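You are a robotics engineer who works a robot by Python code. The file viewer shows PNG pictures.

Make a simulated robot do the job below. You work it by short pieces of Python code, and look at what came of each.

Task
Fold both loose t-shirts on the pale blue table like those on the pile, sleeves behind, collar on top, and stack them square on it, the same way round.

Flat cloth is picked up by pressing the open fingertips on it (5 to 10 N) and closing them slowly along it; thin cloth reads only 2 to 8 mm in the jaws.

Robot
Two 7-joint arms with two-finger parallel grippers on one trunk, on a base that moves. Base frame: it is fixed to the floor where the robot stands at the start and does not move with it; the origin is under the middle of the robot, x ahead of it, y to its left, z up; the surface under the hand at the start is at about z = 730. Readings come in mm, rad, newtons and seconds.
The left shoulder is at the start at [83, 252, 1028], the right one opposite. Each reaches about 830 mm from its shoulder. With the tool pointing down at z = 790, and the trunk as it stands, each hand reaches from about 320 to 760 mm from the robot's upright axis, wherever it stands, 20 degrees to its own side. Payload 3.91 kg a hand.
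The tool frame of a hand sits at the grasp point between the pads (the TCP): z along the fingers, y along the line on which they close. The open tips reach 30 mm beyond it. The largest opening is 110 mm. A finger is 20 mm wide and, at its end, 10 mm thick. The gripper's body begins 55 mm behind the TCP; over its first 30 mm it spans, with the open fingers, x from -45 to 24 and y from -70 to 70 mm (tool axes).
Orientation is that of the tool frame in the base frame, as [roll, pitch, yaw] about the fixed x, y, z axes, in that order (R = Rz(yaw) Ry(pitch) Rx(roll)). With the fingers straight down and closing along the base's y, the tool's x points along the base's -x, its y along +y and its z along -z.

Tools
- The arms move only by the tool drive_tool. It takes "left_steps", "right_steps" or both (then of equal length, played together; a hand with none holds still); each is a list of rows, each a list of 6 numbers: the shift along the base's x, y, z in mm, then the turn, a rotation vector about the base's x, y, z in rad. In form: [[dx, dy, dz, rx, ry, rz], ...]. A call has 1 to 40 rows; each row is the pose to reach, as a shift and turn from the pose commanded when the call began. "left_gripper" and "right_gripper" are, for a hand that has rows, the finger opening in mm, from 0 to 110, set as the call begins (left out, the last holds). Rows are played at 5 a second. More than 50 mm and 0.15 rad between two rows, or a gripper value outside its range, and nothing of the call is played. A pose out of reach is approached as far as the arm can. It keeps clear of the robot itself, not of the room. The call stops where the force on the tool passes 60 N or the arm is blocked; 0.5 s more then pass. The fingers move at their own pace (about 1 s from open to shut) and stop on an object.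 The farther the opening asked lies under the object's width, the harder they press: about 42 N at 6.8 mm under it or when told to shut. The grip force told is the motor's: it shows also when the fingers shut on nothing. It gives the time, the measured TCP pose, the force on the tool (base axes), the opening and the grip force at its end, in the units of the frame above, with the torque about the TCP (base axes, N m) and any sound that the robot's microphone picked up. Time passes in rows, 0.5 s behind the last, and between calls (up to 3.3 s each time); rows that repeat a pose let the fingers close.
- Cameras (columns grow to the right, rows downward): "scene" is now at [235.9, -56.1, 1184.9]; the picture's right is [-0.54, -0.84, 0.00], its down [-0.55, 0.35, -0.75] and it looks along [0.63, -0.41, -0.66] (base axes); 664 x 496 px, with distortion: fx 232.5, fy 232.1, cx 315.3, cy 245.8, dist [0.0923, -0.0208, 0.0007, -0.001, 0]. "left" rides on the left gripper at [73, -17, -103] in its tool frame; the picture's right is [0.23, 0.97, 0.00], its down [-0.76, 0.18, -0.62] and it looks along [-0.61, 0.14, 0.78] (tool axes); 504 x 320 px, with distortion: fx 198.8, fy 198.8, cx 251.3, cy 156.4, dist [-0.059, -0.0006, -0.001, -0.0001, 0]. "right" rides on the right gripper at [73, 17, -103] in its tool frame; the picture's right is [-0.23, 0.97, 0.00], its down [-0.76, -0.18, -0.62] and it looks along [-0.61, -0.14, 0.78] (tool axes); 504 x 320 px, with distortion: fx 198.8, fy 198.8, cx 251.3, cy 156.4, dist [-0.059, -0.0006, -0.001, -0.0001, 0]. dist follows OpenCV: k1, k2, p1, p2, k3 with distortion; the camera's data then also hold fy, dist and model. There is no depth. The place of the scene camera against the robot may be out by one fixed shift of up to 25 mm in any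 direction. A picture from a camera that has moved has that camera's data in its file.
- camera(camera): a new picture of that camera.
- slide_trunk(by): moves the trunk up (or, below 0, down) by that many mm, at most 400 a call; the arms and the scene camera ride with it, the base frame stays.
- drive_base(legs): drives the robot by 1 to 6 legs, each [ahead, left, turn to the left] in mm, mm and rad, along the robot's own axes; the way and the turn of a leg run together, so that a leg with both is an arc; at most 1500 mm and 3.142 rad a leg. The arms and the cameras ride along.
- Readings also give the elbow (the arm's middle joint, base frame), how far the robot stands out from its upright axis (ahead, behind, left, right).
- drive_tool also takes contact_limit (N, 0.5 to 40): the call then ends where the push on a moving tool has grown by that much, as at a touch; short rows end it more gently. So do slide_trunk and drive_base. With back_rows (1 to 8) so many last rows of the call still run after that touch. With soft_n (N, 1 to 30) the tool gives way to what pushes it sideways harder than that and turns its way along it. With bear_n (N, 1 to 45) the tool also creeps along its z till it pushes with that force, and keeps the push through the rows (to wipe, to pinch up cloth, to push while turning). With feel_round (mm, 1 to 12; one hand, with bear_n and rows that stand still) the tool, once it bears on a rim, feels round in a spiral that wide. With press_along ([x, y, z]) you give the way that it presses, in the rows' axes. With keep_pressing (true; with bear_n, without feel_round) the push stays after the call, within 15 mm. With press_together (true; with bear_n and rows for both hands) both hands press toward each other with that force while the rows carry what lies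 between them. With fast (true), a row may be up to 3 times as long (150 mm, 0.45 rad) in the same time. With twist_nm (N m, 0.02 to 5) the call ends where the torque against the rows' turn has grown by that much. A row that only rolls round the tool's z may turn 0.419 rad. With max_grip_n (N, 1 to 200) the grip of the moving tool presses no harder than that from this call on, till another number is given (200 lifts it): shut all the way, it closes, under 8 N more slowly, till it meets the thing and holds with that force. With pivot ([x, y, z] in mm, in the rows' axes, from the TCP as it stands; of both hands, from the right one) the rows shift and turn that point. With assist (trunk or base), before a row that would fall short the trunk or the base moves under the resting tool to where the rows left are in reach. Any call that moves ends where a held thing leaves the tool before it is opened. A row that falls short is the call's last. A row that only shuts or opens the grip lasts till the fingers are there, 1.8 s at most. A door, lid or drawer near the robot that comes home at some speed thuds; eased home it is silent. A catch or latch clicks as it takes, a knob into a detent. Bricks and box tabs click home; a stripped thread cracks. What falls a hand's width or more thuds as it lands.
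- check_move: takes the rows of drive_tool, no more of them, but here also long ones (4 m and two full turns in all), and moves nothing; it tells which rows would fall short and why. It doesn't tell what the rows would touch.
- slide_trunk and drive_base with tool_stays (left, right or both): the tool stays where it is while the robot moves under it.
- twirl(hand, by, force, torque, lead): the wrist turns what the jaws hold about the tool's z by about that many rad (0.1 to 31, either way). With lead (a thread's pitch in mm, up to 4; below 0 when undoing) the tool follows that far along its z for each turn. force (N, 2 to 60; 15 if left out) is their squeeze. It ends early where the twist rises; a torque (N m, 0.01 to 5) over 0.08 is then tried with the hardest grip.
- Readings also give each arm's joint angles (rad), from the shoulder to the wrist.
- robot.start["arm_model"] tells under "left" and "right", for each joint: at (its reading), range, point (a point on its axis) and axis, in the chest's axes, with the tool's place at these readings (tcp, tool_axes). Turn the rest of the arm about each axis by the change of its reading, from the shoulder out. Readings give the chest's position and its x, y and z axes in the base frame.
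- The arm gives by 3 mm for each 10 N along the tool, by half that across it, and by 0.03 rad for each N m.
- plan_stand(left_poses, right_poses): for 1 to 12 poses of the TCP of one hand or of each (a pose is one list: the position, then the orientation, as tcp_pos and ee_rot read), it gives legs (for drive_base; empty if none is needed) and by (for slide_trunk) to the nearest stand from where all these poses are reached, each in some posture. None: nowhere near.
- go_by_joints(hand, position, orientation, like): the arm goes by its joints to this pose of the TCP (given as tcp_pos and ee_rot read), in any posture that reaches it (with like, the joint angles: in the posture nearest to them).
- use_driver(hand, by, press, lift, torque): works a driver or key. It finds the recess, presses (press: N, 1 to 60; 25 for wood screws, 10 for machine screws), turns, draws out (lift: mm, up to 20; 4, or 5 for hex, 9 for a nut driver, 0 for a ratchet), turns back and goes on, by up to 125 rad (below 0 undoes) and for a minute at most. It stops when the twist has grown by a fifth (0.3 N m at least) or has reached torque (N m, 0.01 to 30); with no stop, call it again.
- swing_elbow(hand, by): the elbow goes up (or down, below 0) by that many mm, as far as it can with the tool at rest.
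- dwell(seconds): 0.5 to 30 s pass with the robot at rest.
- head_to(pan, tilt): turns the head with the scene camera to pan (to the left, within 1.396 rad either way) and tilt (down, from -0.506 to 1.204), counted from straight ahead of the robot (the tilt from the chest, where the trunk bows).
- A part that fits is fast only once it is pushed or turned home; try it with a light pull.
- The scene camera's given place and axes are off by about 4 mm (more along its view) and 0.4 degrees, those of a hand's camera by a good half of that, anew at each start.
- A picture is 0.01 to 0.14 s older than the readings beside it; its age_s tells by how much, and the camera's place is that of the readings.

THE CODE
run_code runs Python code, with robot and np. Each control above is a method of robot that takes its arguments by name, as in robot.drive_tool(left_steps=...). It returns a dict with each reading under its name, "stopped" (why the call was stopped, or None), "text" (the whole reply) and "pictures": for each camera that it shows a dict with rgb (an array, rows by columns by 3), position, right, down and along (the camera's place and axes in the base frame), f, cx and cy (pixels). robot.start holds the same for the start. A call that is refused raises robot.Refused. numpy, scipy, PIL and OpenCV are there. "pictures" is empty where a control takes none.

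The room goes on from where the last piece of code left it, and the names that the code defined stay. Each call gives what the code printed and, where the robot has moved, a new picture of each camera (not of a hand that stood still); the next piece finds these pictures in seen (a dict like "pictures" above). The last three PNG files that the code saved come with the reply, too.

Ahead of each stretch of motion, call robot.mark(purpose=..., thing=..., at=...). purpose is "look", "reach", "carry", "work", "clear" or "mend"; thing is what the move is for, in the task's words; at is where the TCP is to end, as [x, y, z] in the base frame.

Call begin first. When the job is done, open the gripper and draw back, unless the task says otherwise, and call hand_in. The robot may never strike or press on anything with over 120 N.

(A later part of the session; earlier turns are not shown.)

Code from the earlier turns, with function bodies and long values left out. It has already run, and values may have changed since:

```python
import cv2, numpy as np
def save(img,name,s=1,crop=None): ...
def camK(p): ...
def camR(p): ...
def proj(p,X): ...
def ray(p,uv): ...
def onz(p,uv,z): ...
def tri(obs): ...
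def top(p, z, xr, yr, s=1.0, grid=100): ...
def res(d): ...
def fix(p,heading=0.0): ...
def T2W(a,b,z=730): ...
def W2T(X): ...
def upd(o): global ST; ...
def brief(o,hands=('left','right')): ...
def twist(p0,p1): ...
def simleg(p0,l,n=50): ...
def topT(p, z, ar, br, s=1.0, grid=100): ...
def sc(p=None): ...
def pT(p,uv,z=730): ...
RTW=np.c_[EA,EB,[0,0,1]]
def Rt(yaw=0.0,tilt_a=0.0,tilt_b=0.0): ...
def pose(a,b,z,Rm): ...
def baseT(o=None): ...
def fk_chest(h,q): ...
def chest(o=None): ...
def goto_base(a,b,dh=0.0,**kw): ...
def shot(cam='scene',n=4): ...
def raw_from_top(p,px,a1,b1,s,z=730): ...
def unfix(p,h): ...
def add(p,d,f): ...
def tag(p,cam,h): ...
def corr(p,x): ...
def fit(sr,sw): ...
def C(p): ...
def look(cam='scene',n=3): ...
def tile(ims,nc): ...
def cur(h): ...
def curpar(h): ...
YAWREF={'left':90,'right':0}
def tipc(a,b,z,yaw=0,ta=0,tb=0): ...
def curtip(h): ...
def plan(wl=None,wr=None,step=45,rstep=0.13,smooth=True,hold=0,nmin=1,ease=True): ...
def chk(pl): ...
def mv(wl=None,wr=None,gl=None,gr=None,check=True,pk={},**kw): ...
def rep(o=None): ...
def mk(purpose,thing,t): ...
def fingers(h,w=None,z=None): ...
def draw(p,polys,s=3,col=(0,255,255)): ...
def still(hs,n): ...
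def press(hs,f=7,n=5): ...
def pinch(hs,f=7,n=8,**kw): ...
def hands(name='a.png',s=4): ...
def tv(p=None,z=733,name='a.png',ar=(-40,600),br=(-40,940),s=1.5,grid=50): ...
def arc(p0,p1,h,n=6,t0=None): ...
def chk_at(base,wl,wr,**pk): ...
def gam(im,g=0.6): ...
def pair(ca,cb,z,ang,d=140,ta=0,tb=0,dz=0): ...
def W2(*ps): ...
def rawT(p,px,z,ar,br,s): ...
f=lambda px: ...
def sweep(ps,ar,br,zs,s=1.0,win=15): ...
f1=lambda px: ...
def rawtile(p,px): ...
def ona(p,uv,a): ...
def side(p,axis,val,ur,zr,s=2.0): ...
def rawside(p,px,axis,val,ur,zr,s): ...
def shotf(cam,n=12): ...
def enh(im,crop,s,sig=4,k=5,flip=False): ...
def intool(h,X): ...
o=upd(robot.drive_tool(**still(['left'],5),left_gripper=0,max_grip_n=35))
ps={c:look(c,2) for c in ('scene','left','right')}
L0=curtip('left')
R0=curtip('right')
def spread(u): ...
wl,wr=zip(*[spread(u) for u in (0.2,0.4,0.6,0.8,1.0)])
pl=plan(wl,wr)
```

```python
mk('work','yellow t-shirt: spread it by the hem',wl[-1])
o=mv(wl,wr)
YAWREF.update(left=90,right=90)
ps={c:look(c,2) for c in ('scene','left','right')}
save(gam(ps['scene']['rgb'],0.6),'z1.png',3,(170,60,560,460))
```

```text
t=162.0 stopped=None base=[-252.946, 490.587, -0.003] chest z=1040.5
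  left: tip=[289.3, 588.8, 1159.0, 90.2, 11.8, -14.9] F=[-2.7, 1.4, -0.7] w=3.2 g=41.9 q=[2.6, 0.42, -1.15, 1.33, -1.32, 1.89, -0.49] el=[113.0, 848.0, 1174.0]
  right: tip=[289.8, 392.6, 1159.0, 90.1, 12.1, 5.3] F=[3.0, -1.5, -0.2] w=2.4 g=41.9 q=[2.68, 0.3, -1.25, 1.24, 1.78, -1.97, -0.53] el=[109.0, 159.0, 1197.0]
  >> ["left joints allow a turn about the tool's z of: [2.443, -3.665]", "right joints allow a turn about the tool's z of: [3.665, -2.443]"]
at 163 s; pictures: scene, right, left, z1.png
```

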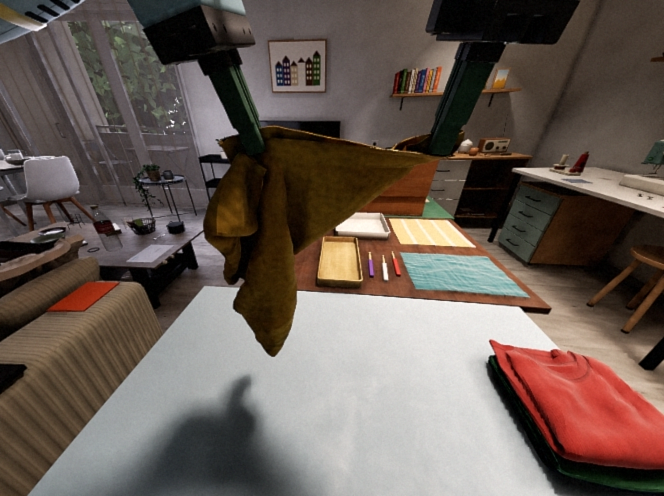

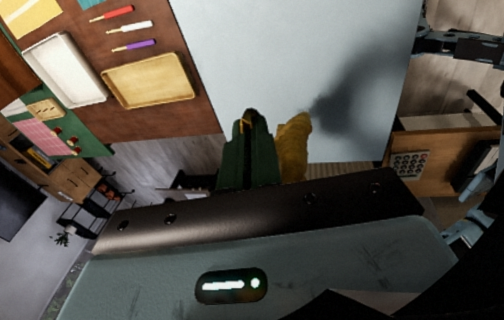

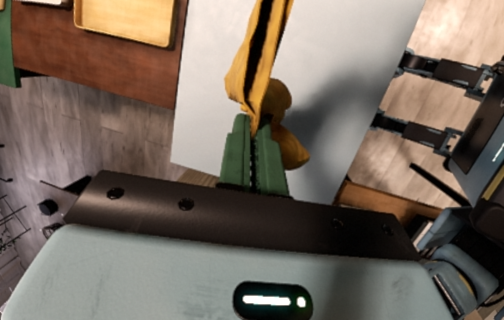

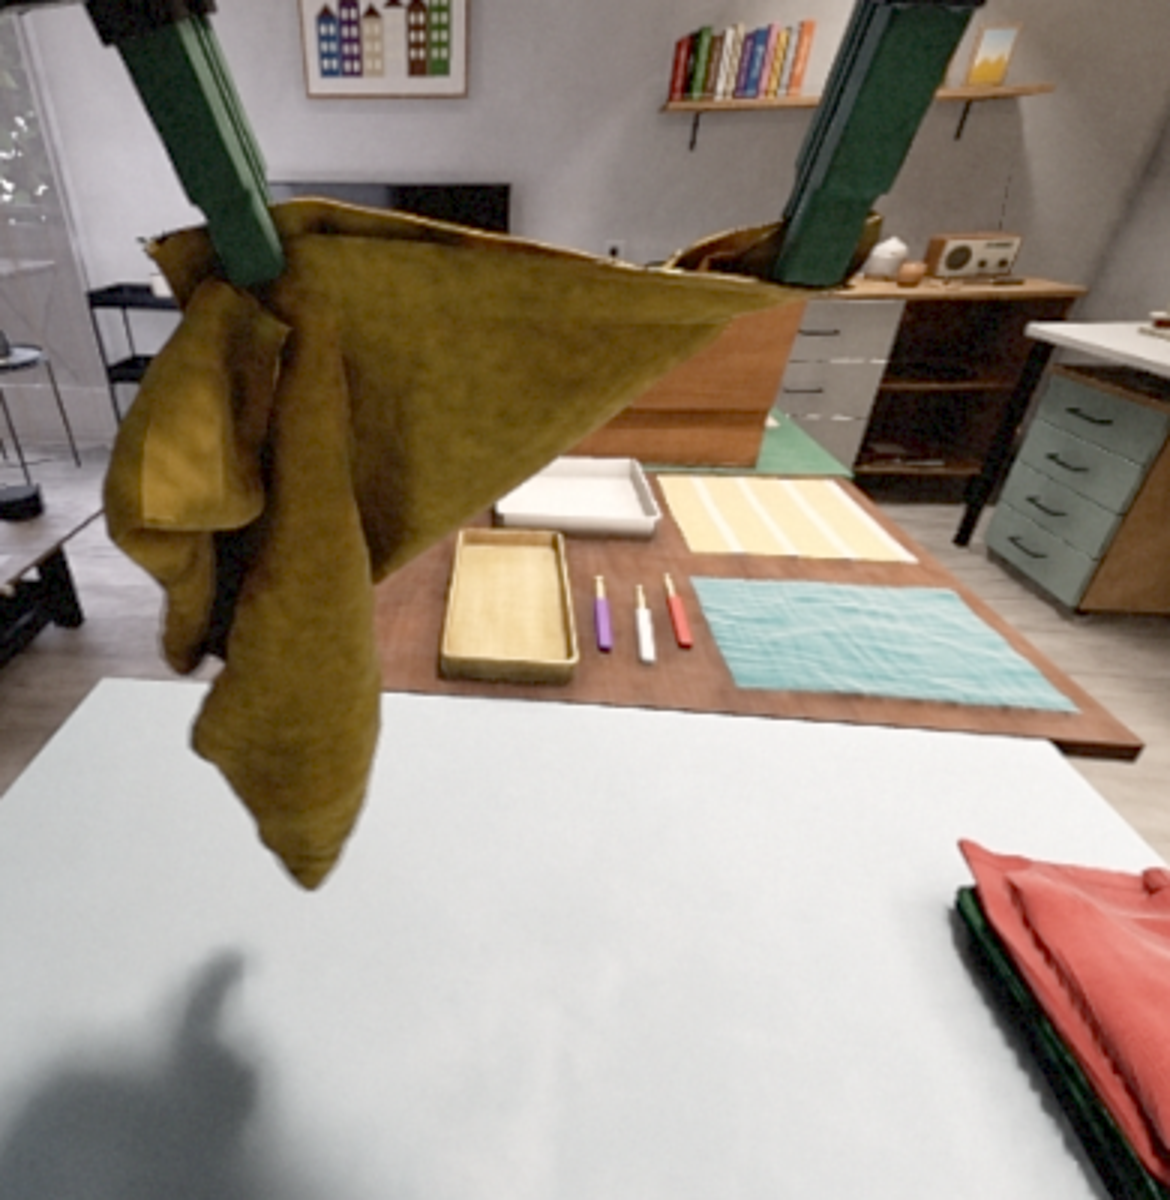

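```python
ps={c:look(c,6) for c in ('scene','left','right')}
save(gam(ps['scene']['rgb'],0.5),'z1.png',9,(195,105,315,245))
save(gam(ps['left']['rgb'],0.6),'z2.png',6,(180,0,340,200))
save(gam(ps['scene']['rgb'],0.5),'z3.png',6,(190,190,330,370))
```

```text
at 163 s; pictures: z1.png, z2.png, z3.png
```

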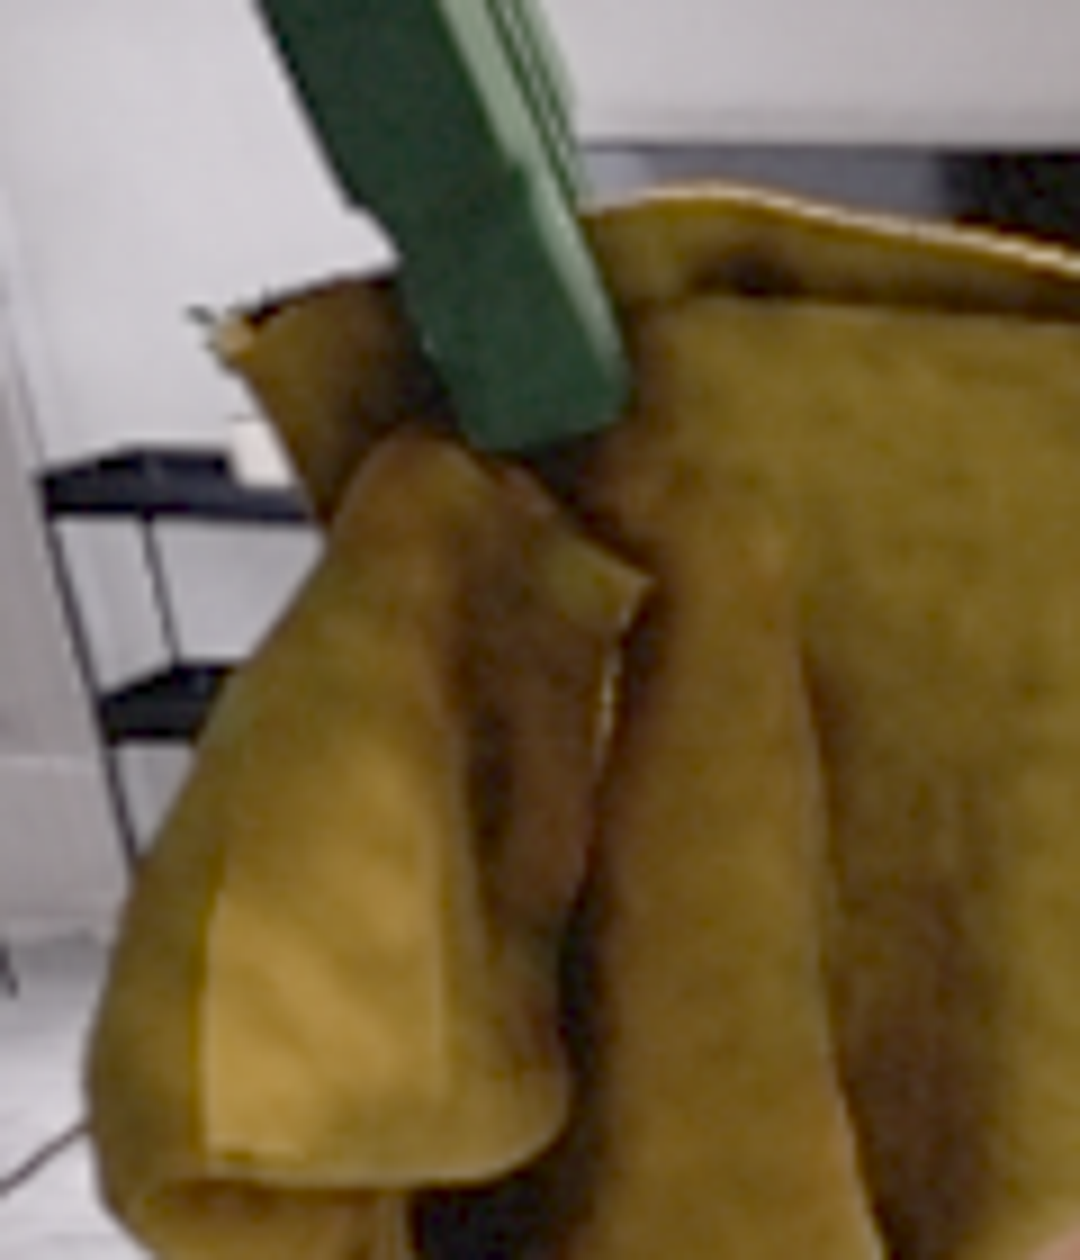

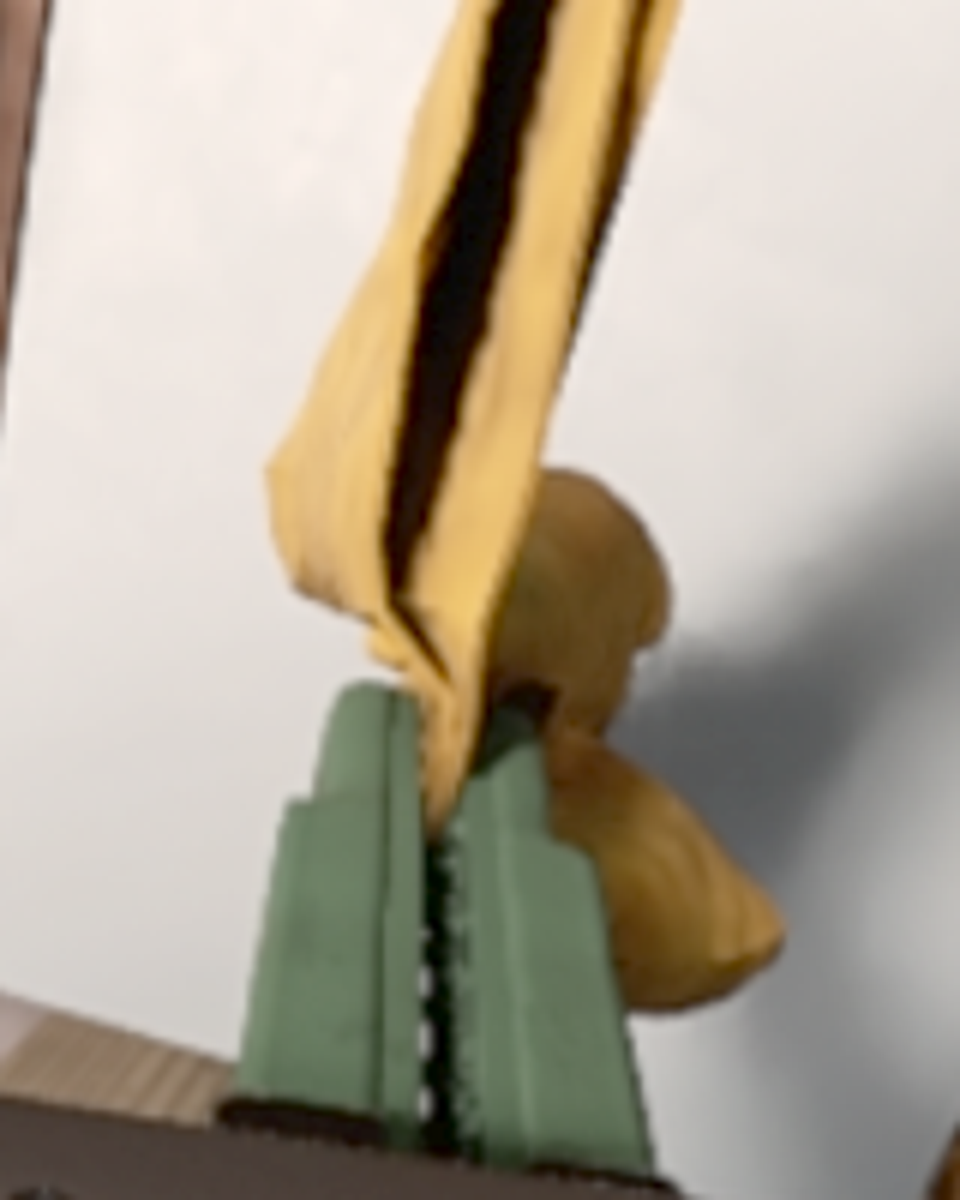

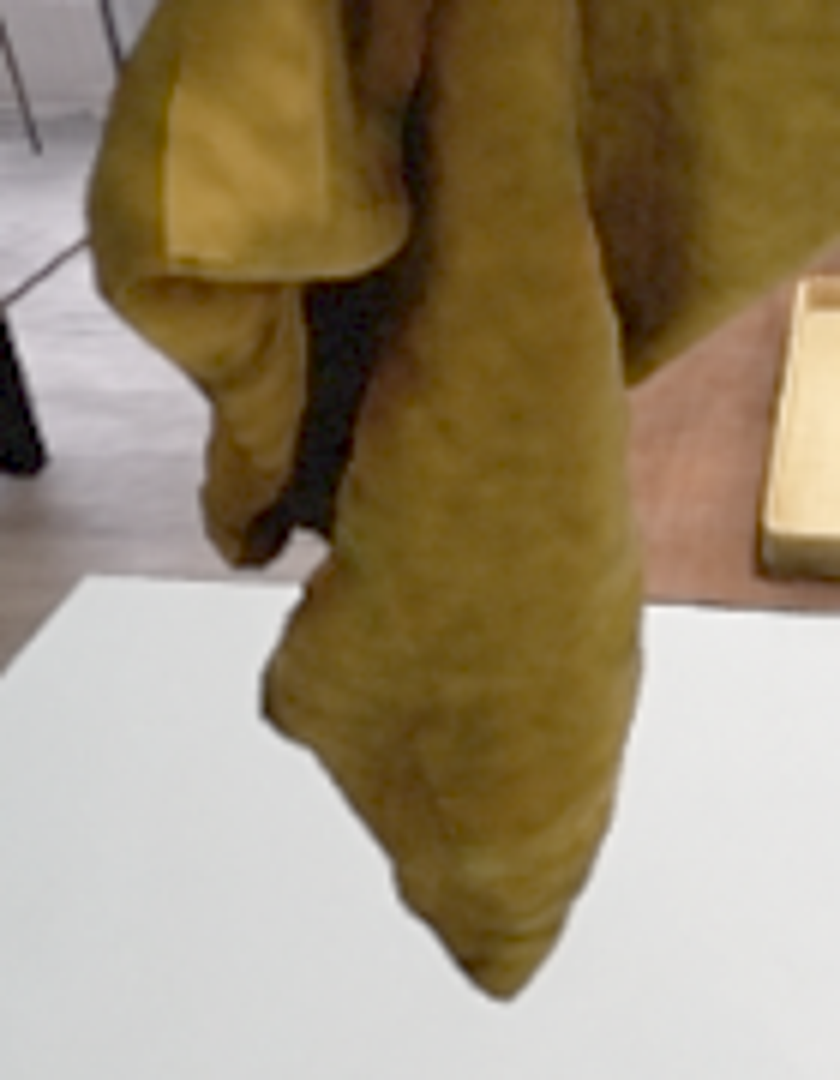

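```python
S=ps['scene'];Lp=ps['left']
print('cam',W2T(np.array(S['position'])))
p_,R_=cur('left')
def toolplane(p,uv,y):
    v=ray(p,uv)[0];o_=np.array(p['position']);n=R_[:,1]
    t=(y-(o_-p_)@n)/(v@n); return intool('left',o_+t*v)
print('tool y in table',RTW.T@R_[:,1])
for nm,uv in dict(top=(420,430),cuffc=(650,580),Y=(215,335),tipL=(470,450),tipR=(625,410),ridge=(520,470),hemR=(590,215),hemL=(395,265)).items():
    u=(195+(uv[0]+.5)/9-.5,105+(uv[1]+.5)/9-.5)
    print(nm,[toolplane(S,u,y).tolist() for y in (0,5,11.6,20)])
im=side(S,'a',290,(340,720),(800,1220),2.5); save(im,'z1.png')
```

```text
cam [   3.53669007  495.21016066 1192.03948183]
tool y in table [-0.97912642 -0.02935022 -0.20112192]
top [[-18.9, 0.0, -1.0], [-16.6, 5.0, -2.2], [-13.6, 11.6, -3.7], [-9.8, 20.0, -5.7]]
cuffc [[2.0, 0.0, 24.2], [3.9, 5.0, 22.6], [6.4, 11.6, 20.5], [9.5, 20.0, 17.8]]
Y [[-38.4, -0.0, -17.5], [-35.8, 5.0, -18.4], [-32.3, 11.6, -19.5], [-27.9, 20.0, -21.0]]
tipL [[-13.7, -0.0, 2.8], [-11.6, 5.0, 1.6], [-8.7, 11.6, -0.0], [-5.1, 20.0, -2.1]]
tipR [[8.1, -0.0, 3.1], [9.9, 5.0, 1.9], [12.2, 11.6, 0.3], [15.2, 20.0, -1.8]]
ridge [[-8.5, -0.0, 6.7], [-6.5, 5.0, 5.4], [-3.7, 11.6, 3.7], [-0.3, 20.0, 1.5]]
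hemR [[13.6, 0.0, -18.5], [15.2, 5.0, -19.3], [17.4, 11.6, -20.4], [20.2, 20.0, -21.9]]
hemL [[-12.2, -0.0, -19.3], [-10.1, 5.0, -20.1], [-7.3, 11.6, -21.2], [-3.7, 20.0, -22.6]]
at 163 s; pictures: z1.png
```

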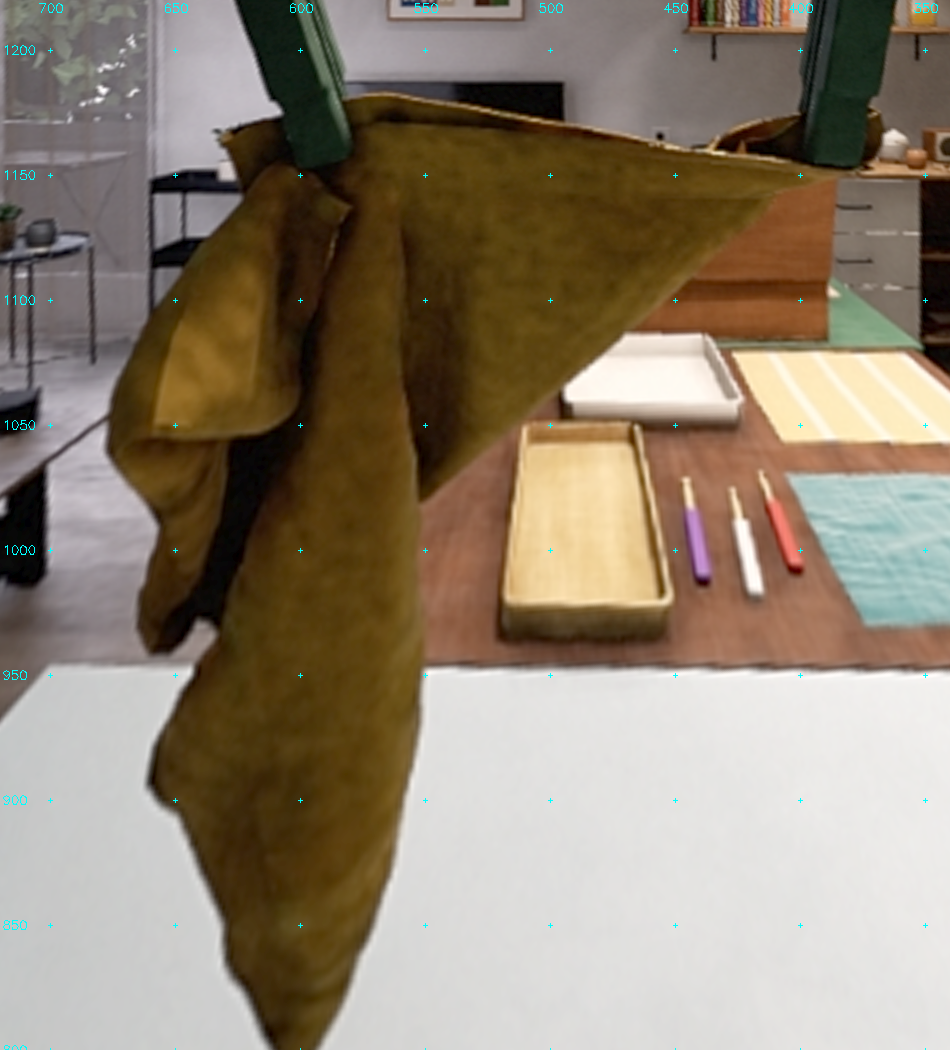

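```python
L0=curtip('left');R0=curtip('right')
def rotp(u,c1=(277,560),z=1160,d=198):
    c=np.array([290,490.7])+(np.array(c1)-[290,490.7])*u; ang=np.radians(90+90*u)
    e=np.array([np.cos(ang),np.sin(ang)])*d/2
    return [*(c+e),z,90+90*u,12+(10-12)*u,-15+15*u],[*(c-e),z,90+90*u,12+(10-12)*u,5+10*u]
wl,wr=zip(*[rotp(u) for u in (0.25,0.5,0.75,1.0)])
for a_,b_ in zip(wl,wr): print(np.round(a_),np.round(b_))
pl=plan(wl,wr); print(len(pl['left_steps']),chk(pl))
```

```text
[ 249.  599. 1160.  112.   12.  -11.] [ 325.  417. 1160.  112.   12.    8.]
[ 213.  595. 1160.  135.   11.   -8.] [ 354.  455. 1160.  135.   11.   10.]
[ 189.  581. 1160.  158.   10.   -4.] [ 372.  505. 1160.  158.   10.   12.]
[ 178.  560. 1160.  180.   10.    0.] [ 376.  560. 1160.  180.   10.   15.]
13 right hand would fall short: row 9, 10, 11, 12, 13 (row 9: the arm would meet the robot's body; short by 7.0 mm and 0.052 rad; the last pose is in reach with the trunk moved by 150.0 mm; with assist the robot looks for a place from which the rows are in reach)
at 163 s; pictures: scene
```

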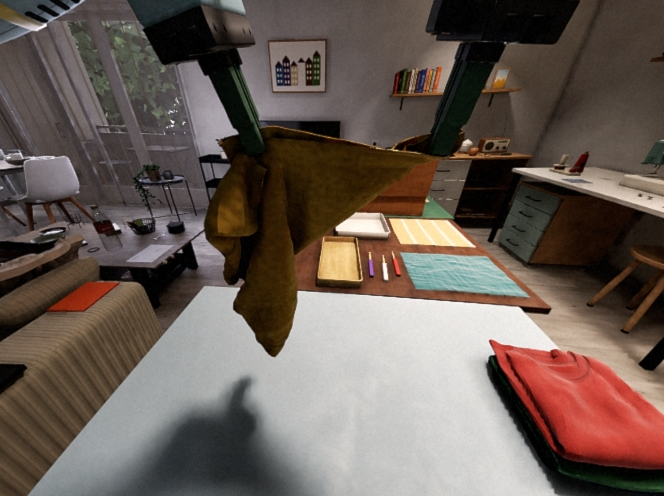

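```python
def rotp(u,c1=(277,560),z=1160,d=198,tbr=15,tar=10,tbl=0,tal=10):
    c=np.array([290,490.7])+(np.array(c1)-[290,490.7])*u; ang=np.radians(90+90*u)
    e=np.array([np.cos(ang),np.sin(ang)])*d/2; zz=1159+(z-1159)*u
    return [*(c+e),zz,90+90*u,12+(tal-12)*u,-15+(15+tbl)*u],[*(c-e),zz,90+90*u,12+(tar-12)*u,5+(tbr-5)*u]
for cb,z,tbr,tbl in [(560,1160,40,20),(500,1160,15,0),(500,1160,35,20),(520,1110,30,20),(560,1110,35,20),(600,1110,45,30),(560,1060,30,20),(620,1060,40,20)]:
    wl,wr=zip(*[rotp(u,(277,cb),z,tbr=tbr,tbl=tbl) for u in (0.25,0.5,0.75,1.0)])
    pl=plan(wl,wr); print(cb,z,tbr,tbl,len(pl['left_steps']),chk(pl)[:170])
```

```text
560 1160 40 20 13 left hand would fall short: row 11, 12, 13 (row 11: joint 1, 6 at its end (1 is at the shoulder); short by 9.0 mm and 0.14 rad; the last pose is in reach with the trunk m
500 1160 15 0 13 right hand would fall short: row 12, 13 (row 12: the arm would meet the robot's body; short by 4.0 mm and 0.035 rad; the last pose is in reach with the trunk moved by 50.
500 1160 35 20 13 left hand would fall short: row 11, 12, 13 (row 11: joint 1, 6 at its end (1 is at the shoulder); short by 12.0 mm and 0.122 rad; the last pose is in reach with the trunk
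520 1110 30 20 13 every row is in reach
560 1110 35 20 13 every row is in reach
600 1110 45 30 14 left hand would fall short: row 12, 13, 14 (row 12: joint 1, 6 at its end (1 is at the shoulder); short by 6.0 mm and 0.122 rad; the last pose is in reach with the trunk 
560 1060 30 20 13 every row is in reach
620 1060 40 20 13 every row is in reach
at 163 s; pictures: scene
```

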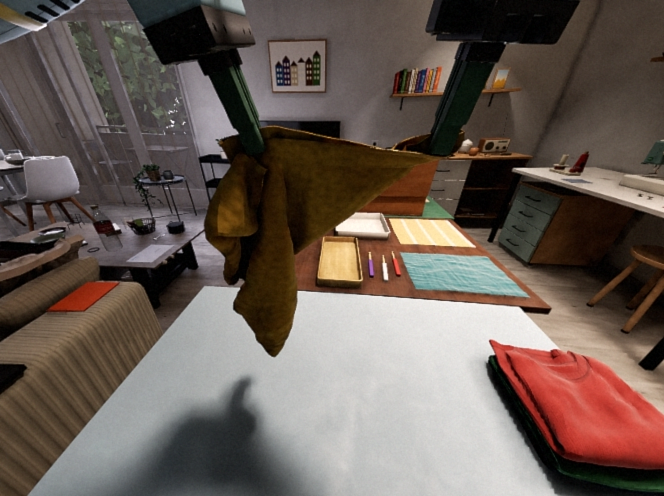

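```python
wl,wr=zip(*[rotp(u,(277,555),1120,tbr=35,tbl=5) for u in (0.25,0.5,0.75,1.0)])
mk('work','yellow t-shirt: turn it for laying down',wl[-1])
o=mv(wl,wr)
if o:
    YAWREF.update(left=180,right=180)
    ps={c:look(c,5) for c in ('scene','left','right')}
    S=ps['scene']; u=proj(S,T2W(*curtip('left')[:3]))[0]; print(u)
    x,y=int(u[0]),int(u[1])
    save(gam(S['rgb'],0.5),'z1.png',8,(x-70,y-50,x+70,y+90))
    save(gam(S['rgb'],0.55),'z2.png',3,(max(x-150,0),y-100,x+150,496))
```

```text
t=166.2 stopped=None base=[-252.987, 490.678, -0.003] chest z=1040.9
  left: tip=[179.9, 556.6, 1120.7, 179.9, 10.3, 5.1] F=[-1.6, -2.8, -0.7] w=3.2 g=42.0 q=[2.82, 0.35, -1.4, 1.65, -1.1, 1.93, 1.4] el=[88.0, 822.0, 1229.0]
  right: tip=[375.6, 555.2, 1120.2, 180.1, 10.0, 34.9] F=[0.6, 2.7, 0.8] w=2.4 g=41.9 q=[2.46, 0.02, -1.09, 0.84, 1.72, -1.54, -2.22] el=[145.0, 251.0, 1139.0]
  >> ["left joints allow a turn about the tool's z of: [4.363, -1.571]", "right joints allow a turn about the tool's z of: [5.236, -0.698]"]
[260.6313082  216.77447837]
at 168 s; pictures: scene, right, left, z1.png, z2.png
```

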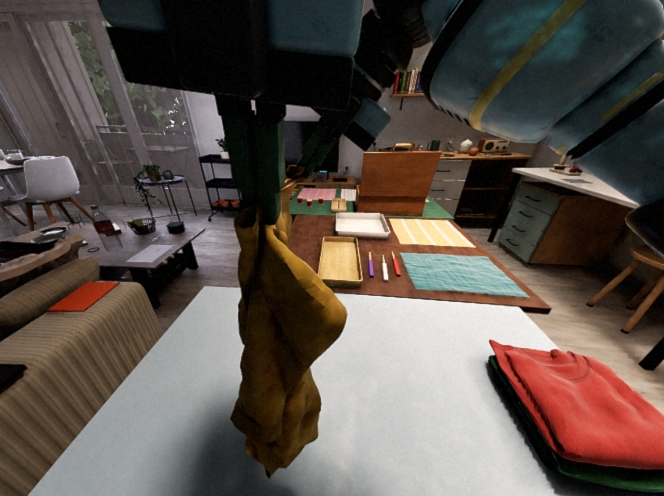

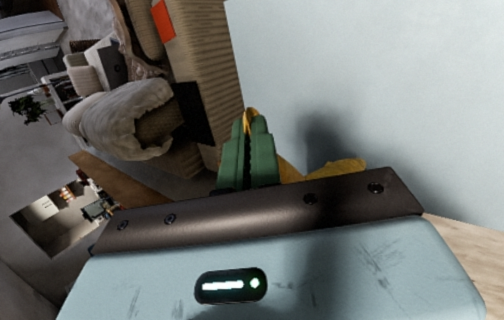

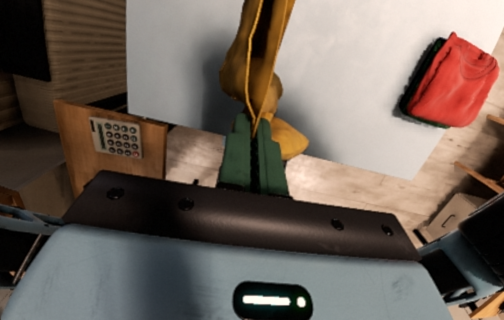

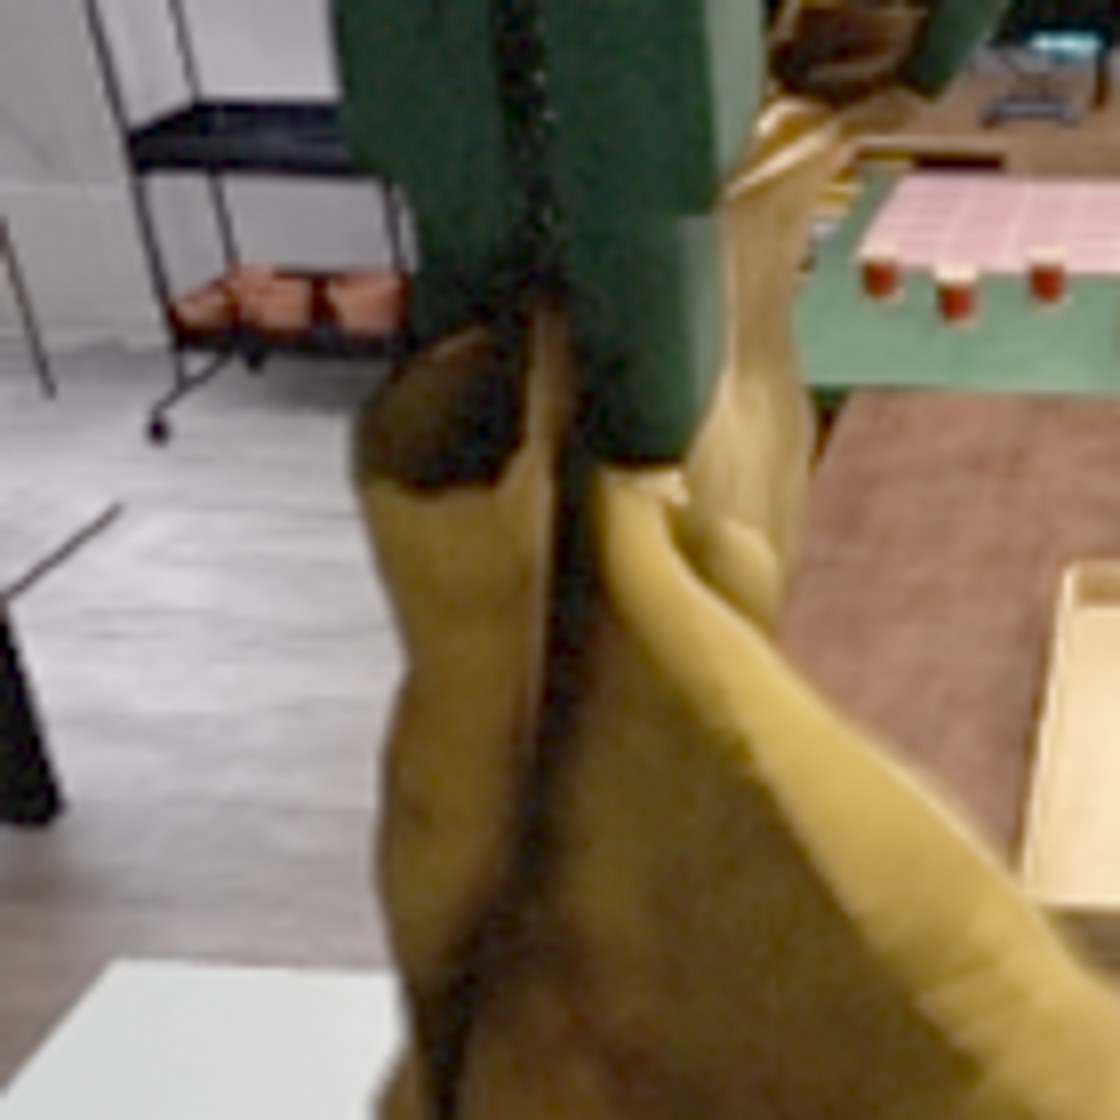

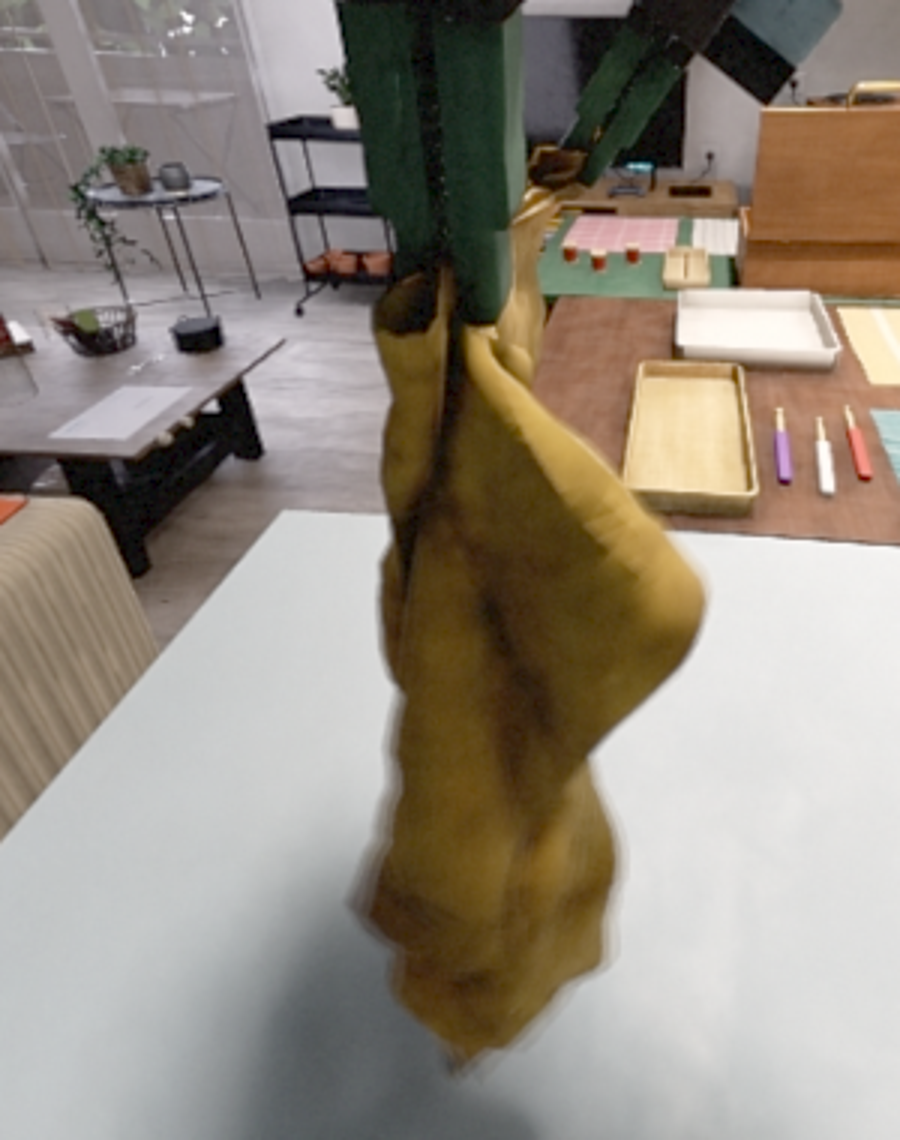

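```python
im=np.clip((S['rgb'].astype(float)/255)**0.35*255,0,255).astype(np.uint8)
save(im,'z1.png',16,(x-25,y-25,x+30,y+30))
save(gam(S['rgb'],0.5),'z2.png',14,(270,140,330,200))
L0=curtip('left');R0=curtip('right')
L1=np.array([310,508,957,130,49,-58]);R1=np.array([295.4,474.5,1150.7,-15,26,12])
def vert(u):
    Rr=R0+(R1-R0)*u; Ll=L0+(L1-L0)*u
    v0=L0[:3]-R0[:3];v1=L1[:3]-R1[:3];v=v0*(1-u)+v1*u+np.array([0,60,0])*np.sin(np.pi*u)
    Ll[:3]=Rr[:3]+v/np.linalg.norm(v)*(np.linalg.norm(v0)*(1-u)+np.linalg.norm(v1)*u-6*np.sin(np.pi*u))
    return Ll.tolist(),Rr.tolist()
wl,wr=zip(*[vert(u) for u in (0.2,0.4,0.6,0.8,1.0)])
for a_,b_ in zip(wl,wr): print(np.round(a_),np.round(b_))
pl=plan(wl,wr,rstep=0.14); print(len(pl['left_steps']),chk(pl))
```

```text
[ 179.  590. 1081.  170.   18.   -7.] [ 360.  539. 1126.  141.   13.   30.]
[ 205.  612. 1036.  160.   26.  -20.] [ 344.  523. 1132.  102.   16.   26.]
[242. 602. 997. 150.  34. -33.] [ 327.  507. 1139.   63.   20.   21.]
[280. 562. 968. 140.  41. -45.] [ 311.  491. 1145.   24.   23.   17.]
[310. 508. 957. 130.  49. -58.] [ 295.  474. 1151.  -15.   26.   12.]
26 right hand would fall short: row 25, 26 (row 25: joint 6, 7 at its end (1 is at the shoulder); short by 1.0 mm and 2.042 rad; another posture of the arm reaches the last pose; with assist the robot looks for a place from which the rows are in reach)
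at 168 s; pictures: scene, z1.png, z2.png
```

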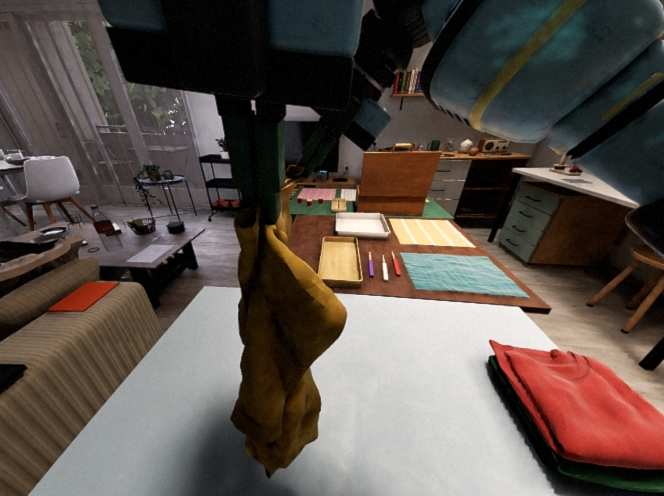

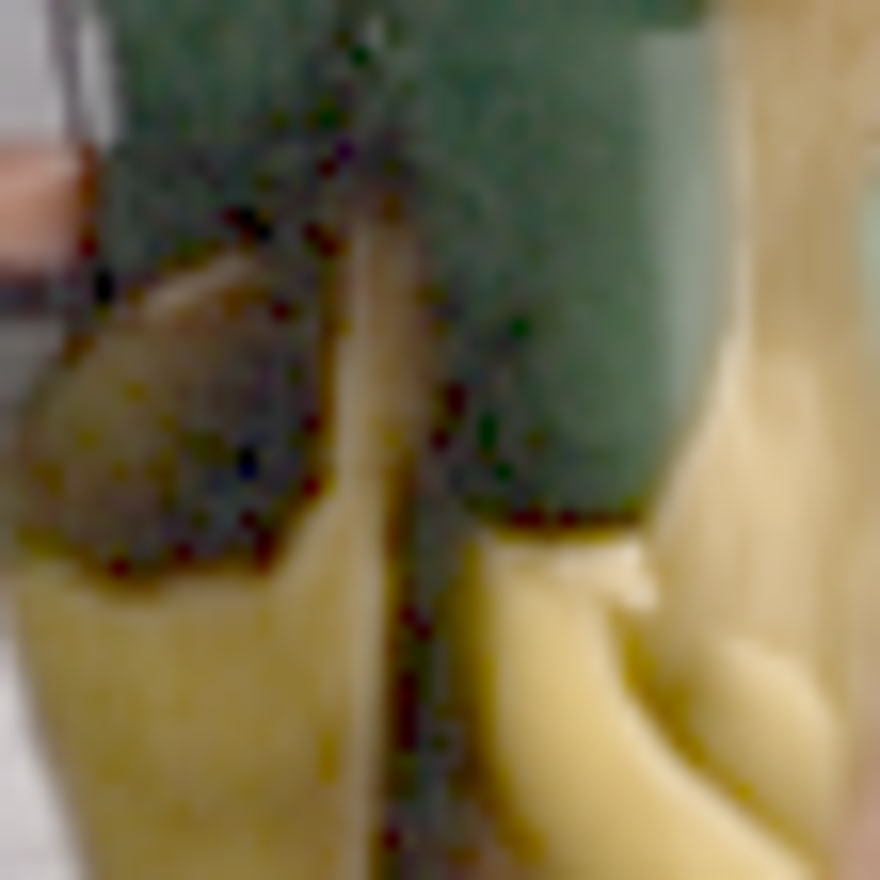

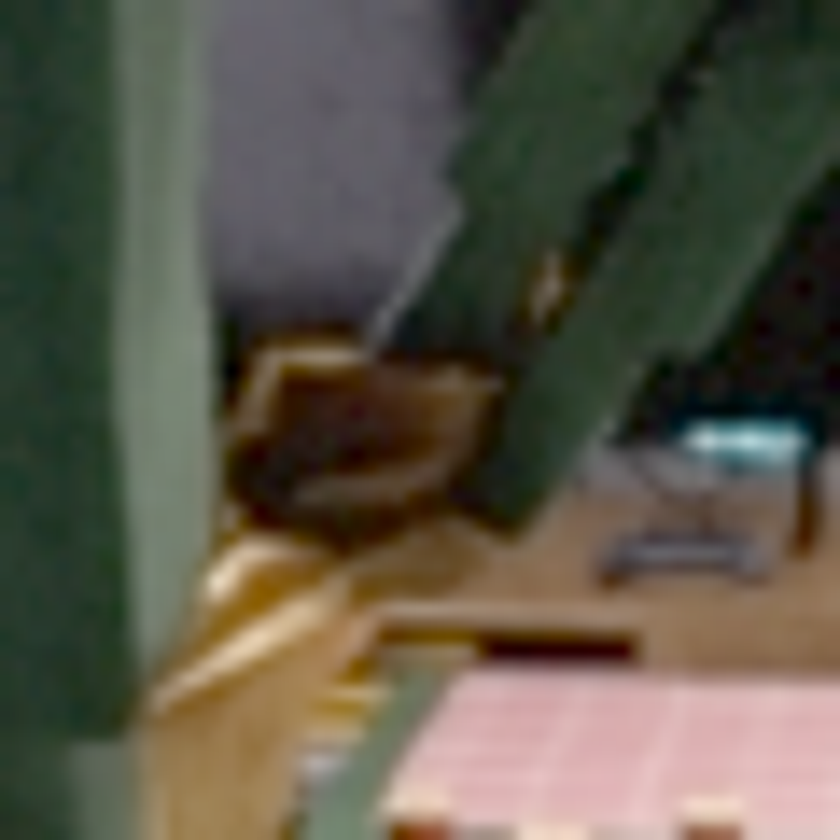

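```python
def vert(u,R1,L1,bump=(0,0,0),sw=60):
    Rr=R0+(R1-R0)*u; Ll=L0+(L1-L0)*u; Rr[:3]+=np.array(bump)*np.sin(np.pi*u)
    v0=L0[:3]-R0[:3];v1=L1[:3]-R1[:3];v=v0*(1-u)+v1*u+np.array([0,sw,0])*np.sin(np.pi*u)
    Ll[:3]=Rr[:3]+v/np.linalg.norm(v)*(np.linalg.norm(v0)*(1-u)+np.linalg.norm(v1)*u-6*np.sin(np.pi*u))
    return Ll.tolist(),Rr.tolist()
for R1,bump in [([295.4,474.5,1150.7,-15,26,12],(0,-60,0)),([295.4,474.5,1150.7,-30,26,12],(0,0,0)),([295.4,474.5,1150.7,0,26,12],(0,0,0)),([295.4,474.5,1150.7,-15,12,12],(0,0,0)),([295.4,474.5,1150.7,-15,26,25],(0,0,0))]:
    R1=np.array(R1,float)
    wl,wr=zip(*[vert(u,R1,L1,bump) for u in (0.2,0.4,0.6,0.8,1.0)])
    pl=plan(wl,wr,rstep=0.14); print(R1,bump,len(pl['left_steps']),chk(pl)[:200])
```

```text
[ 295.4  474.5 1150.7  -15.    26.    12. ] (0, -60, 0) 26 right hand would fall short: row 25, 26 (row 25: joint 6, 7 at its end (1 is at the shoulder); short by 1.0 mm and 2.042 rad; another posture of the arm reaches the last pose; with assist the robot lo
[ 295.4  474.5 1150.7  -30.    26.    12. ] (0, 0, 0) 28 right hand would fall short: row 25, 26, 27, 28 (row 25: joint 6, 7 at its end (1 is at the shoulder); short by 1.0 mm and 1.99 rad; another posture of the arm reaches the last pose; with assist the r
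[ 295.4  474.5 1150.7    0.    26.    12. ] (0, 0, 0) 24 every row is in reach
[ 295.4  474.5 1150.7  -15.    12.    12. ] (0, 0, 0) 27 right hand would fall short: row 25, 26, 27 (row 25: joint 6, 7 at its end (1 is at the shoulder); short by 1.0 mm and 2.129 rad; another posture of the arm reaches the last pose; with assist the robo
[ 295.4  474.5 1150.7  -15.    26.    25. ] (0, 0, 0) 26 right hand would fall short: row 25, 26 (row 25: joint 7 at its end (1 is at the shoulder); short by 1.0 mm and 1.99 rad; another posture of the arm reaches the last pose; with assist the robot looks 
at 168 s; pictures: scene
```

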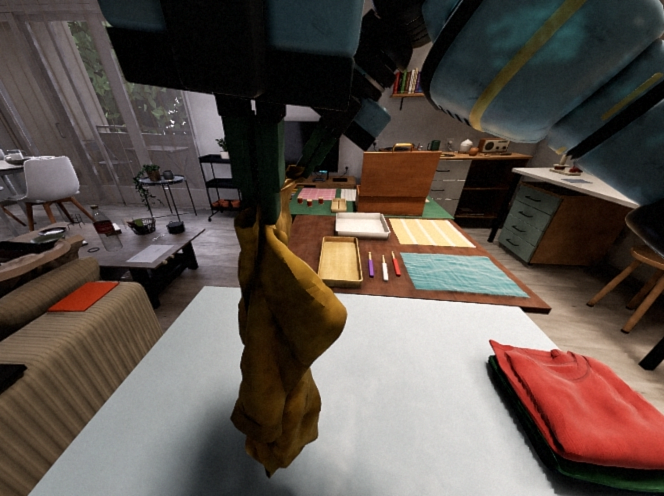

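```python
_plan0=plan
def plan(wl=None,wr=None,**k):
    out=_plan0(wl,wr,**k)
    for key,rows in out.items():
        prev=np.zeros(3);new=[]
        for r in rows:
            v=np.array(r[3:]);n=np.linalg.norm(v)
            if n>2 and v@prev<0: v=v*(1-2*np.pi/n)
            prev=v;new.append(list(r[:3])+[float(x) for x in v])
        out[key]=new
    return out
R1=np.array([295.4,474.5,1150.7,-18,26,12.])
wl,wr=zip(*[vert(u,R1,L1) for u in (0.2,0.4,0.6,0.8,1.0)])
mk('mend','yellow t-shirt: free the sleeve cuff caught with the hem',wl[-1])
YAWREF.update(left=150,right=80)
o=mv(wl,wr,pk=dict(rstep=0.14))
if o:
    YAWREF.update(left=130,right=30)
    ps={c:look(c,3) for c in ('scene','left','right')}
    save(gam(ps['scene']['rgb'],0.5),'z1.png',8,(280,240,390,360))
    save(gam(ps['left']['rgb'],0.6),'z2.png',5,(170,40,340,210))
    save(gam(ps['right']['rgb'],0.6),'z3.png',6,(120,0,320,140))
```

```text
t=173.7 stopped=None base=[-252.855, 490.627, -0.003] chest z=1040.9
  left: tip=[309.1, 507.2, 956.7, 130.4, 49.2, -57.7] F=[-0.4, 0.7, -0.1] w=3.2 g=42.3 q=[1.9, 0.83, -1.33, 2.2, -2.59, 0.62, 0.92] el=[75.0, 961.0, 972.0]
  right: tip=[295.4, 474.8, 1151.2, -18.0, 25.6, 12.1] F=[0.3, -1.0, -1.4] w=2.4 g=42.1 q=[2.68, 0.26, -1.29, 1.42, 1.67, -1.68, 1.54] el=[111.0, 174.0, 1199.0]
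  >> ["left joints allow a turn about the tool's z of: [4.363, -3.316]", "right joints allow a turn about the tool's z of: [1.396, -4.538]"]
at 175 s; pictures: scene, right, left, z1.png, z2.png, z3.png
```

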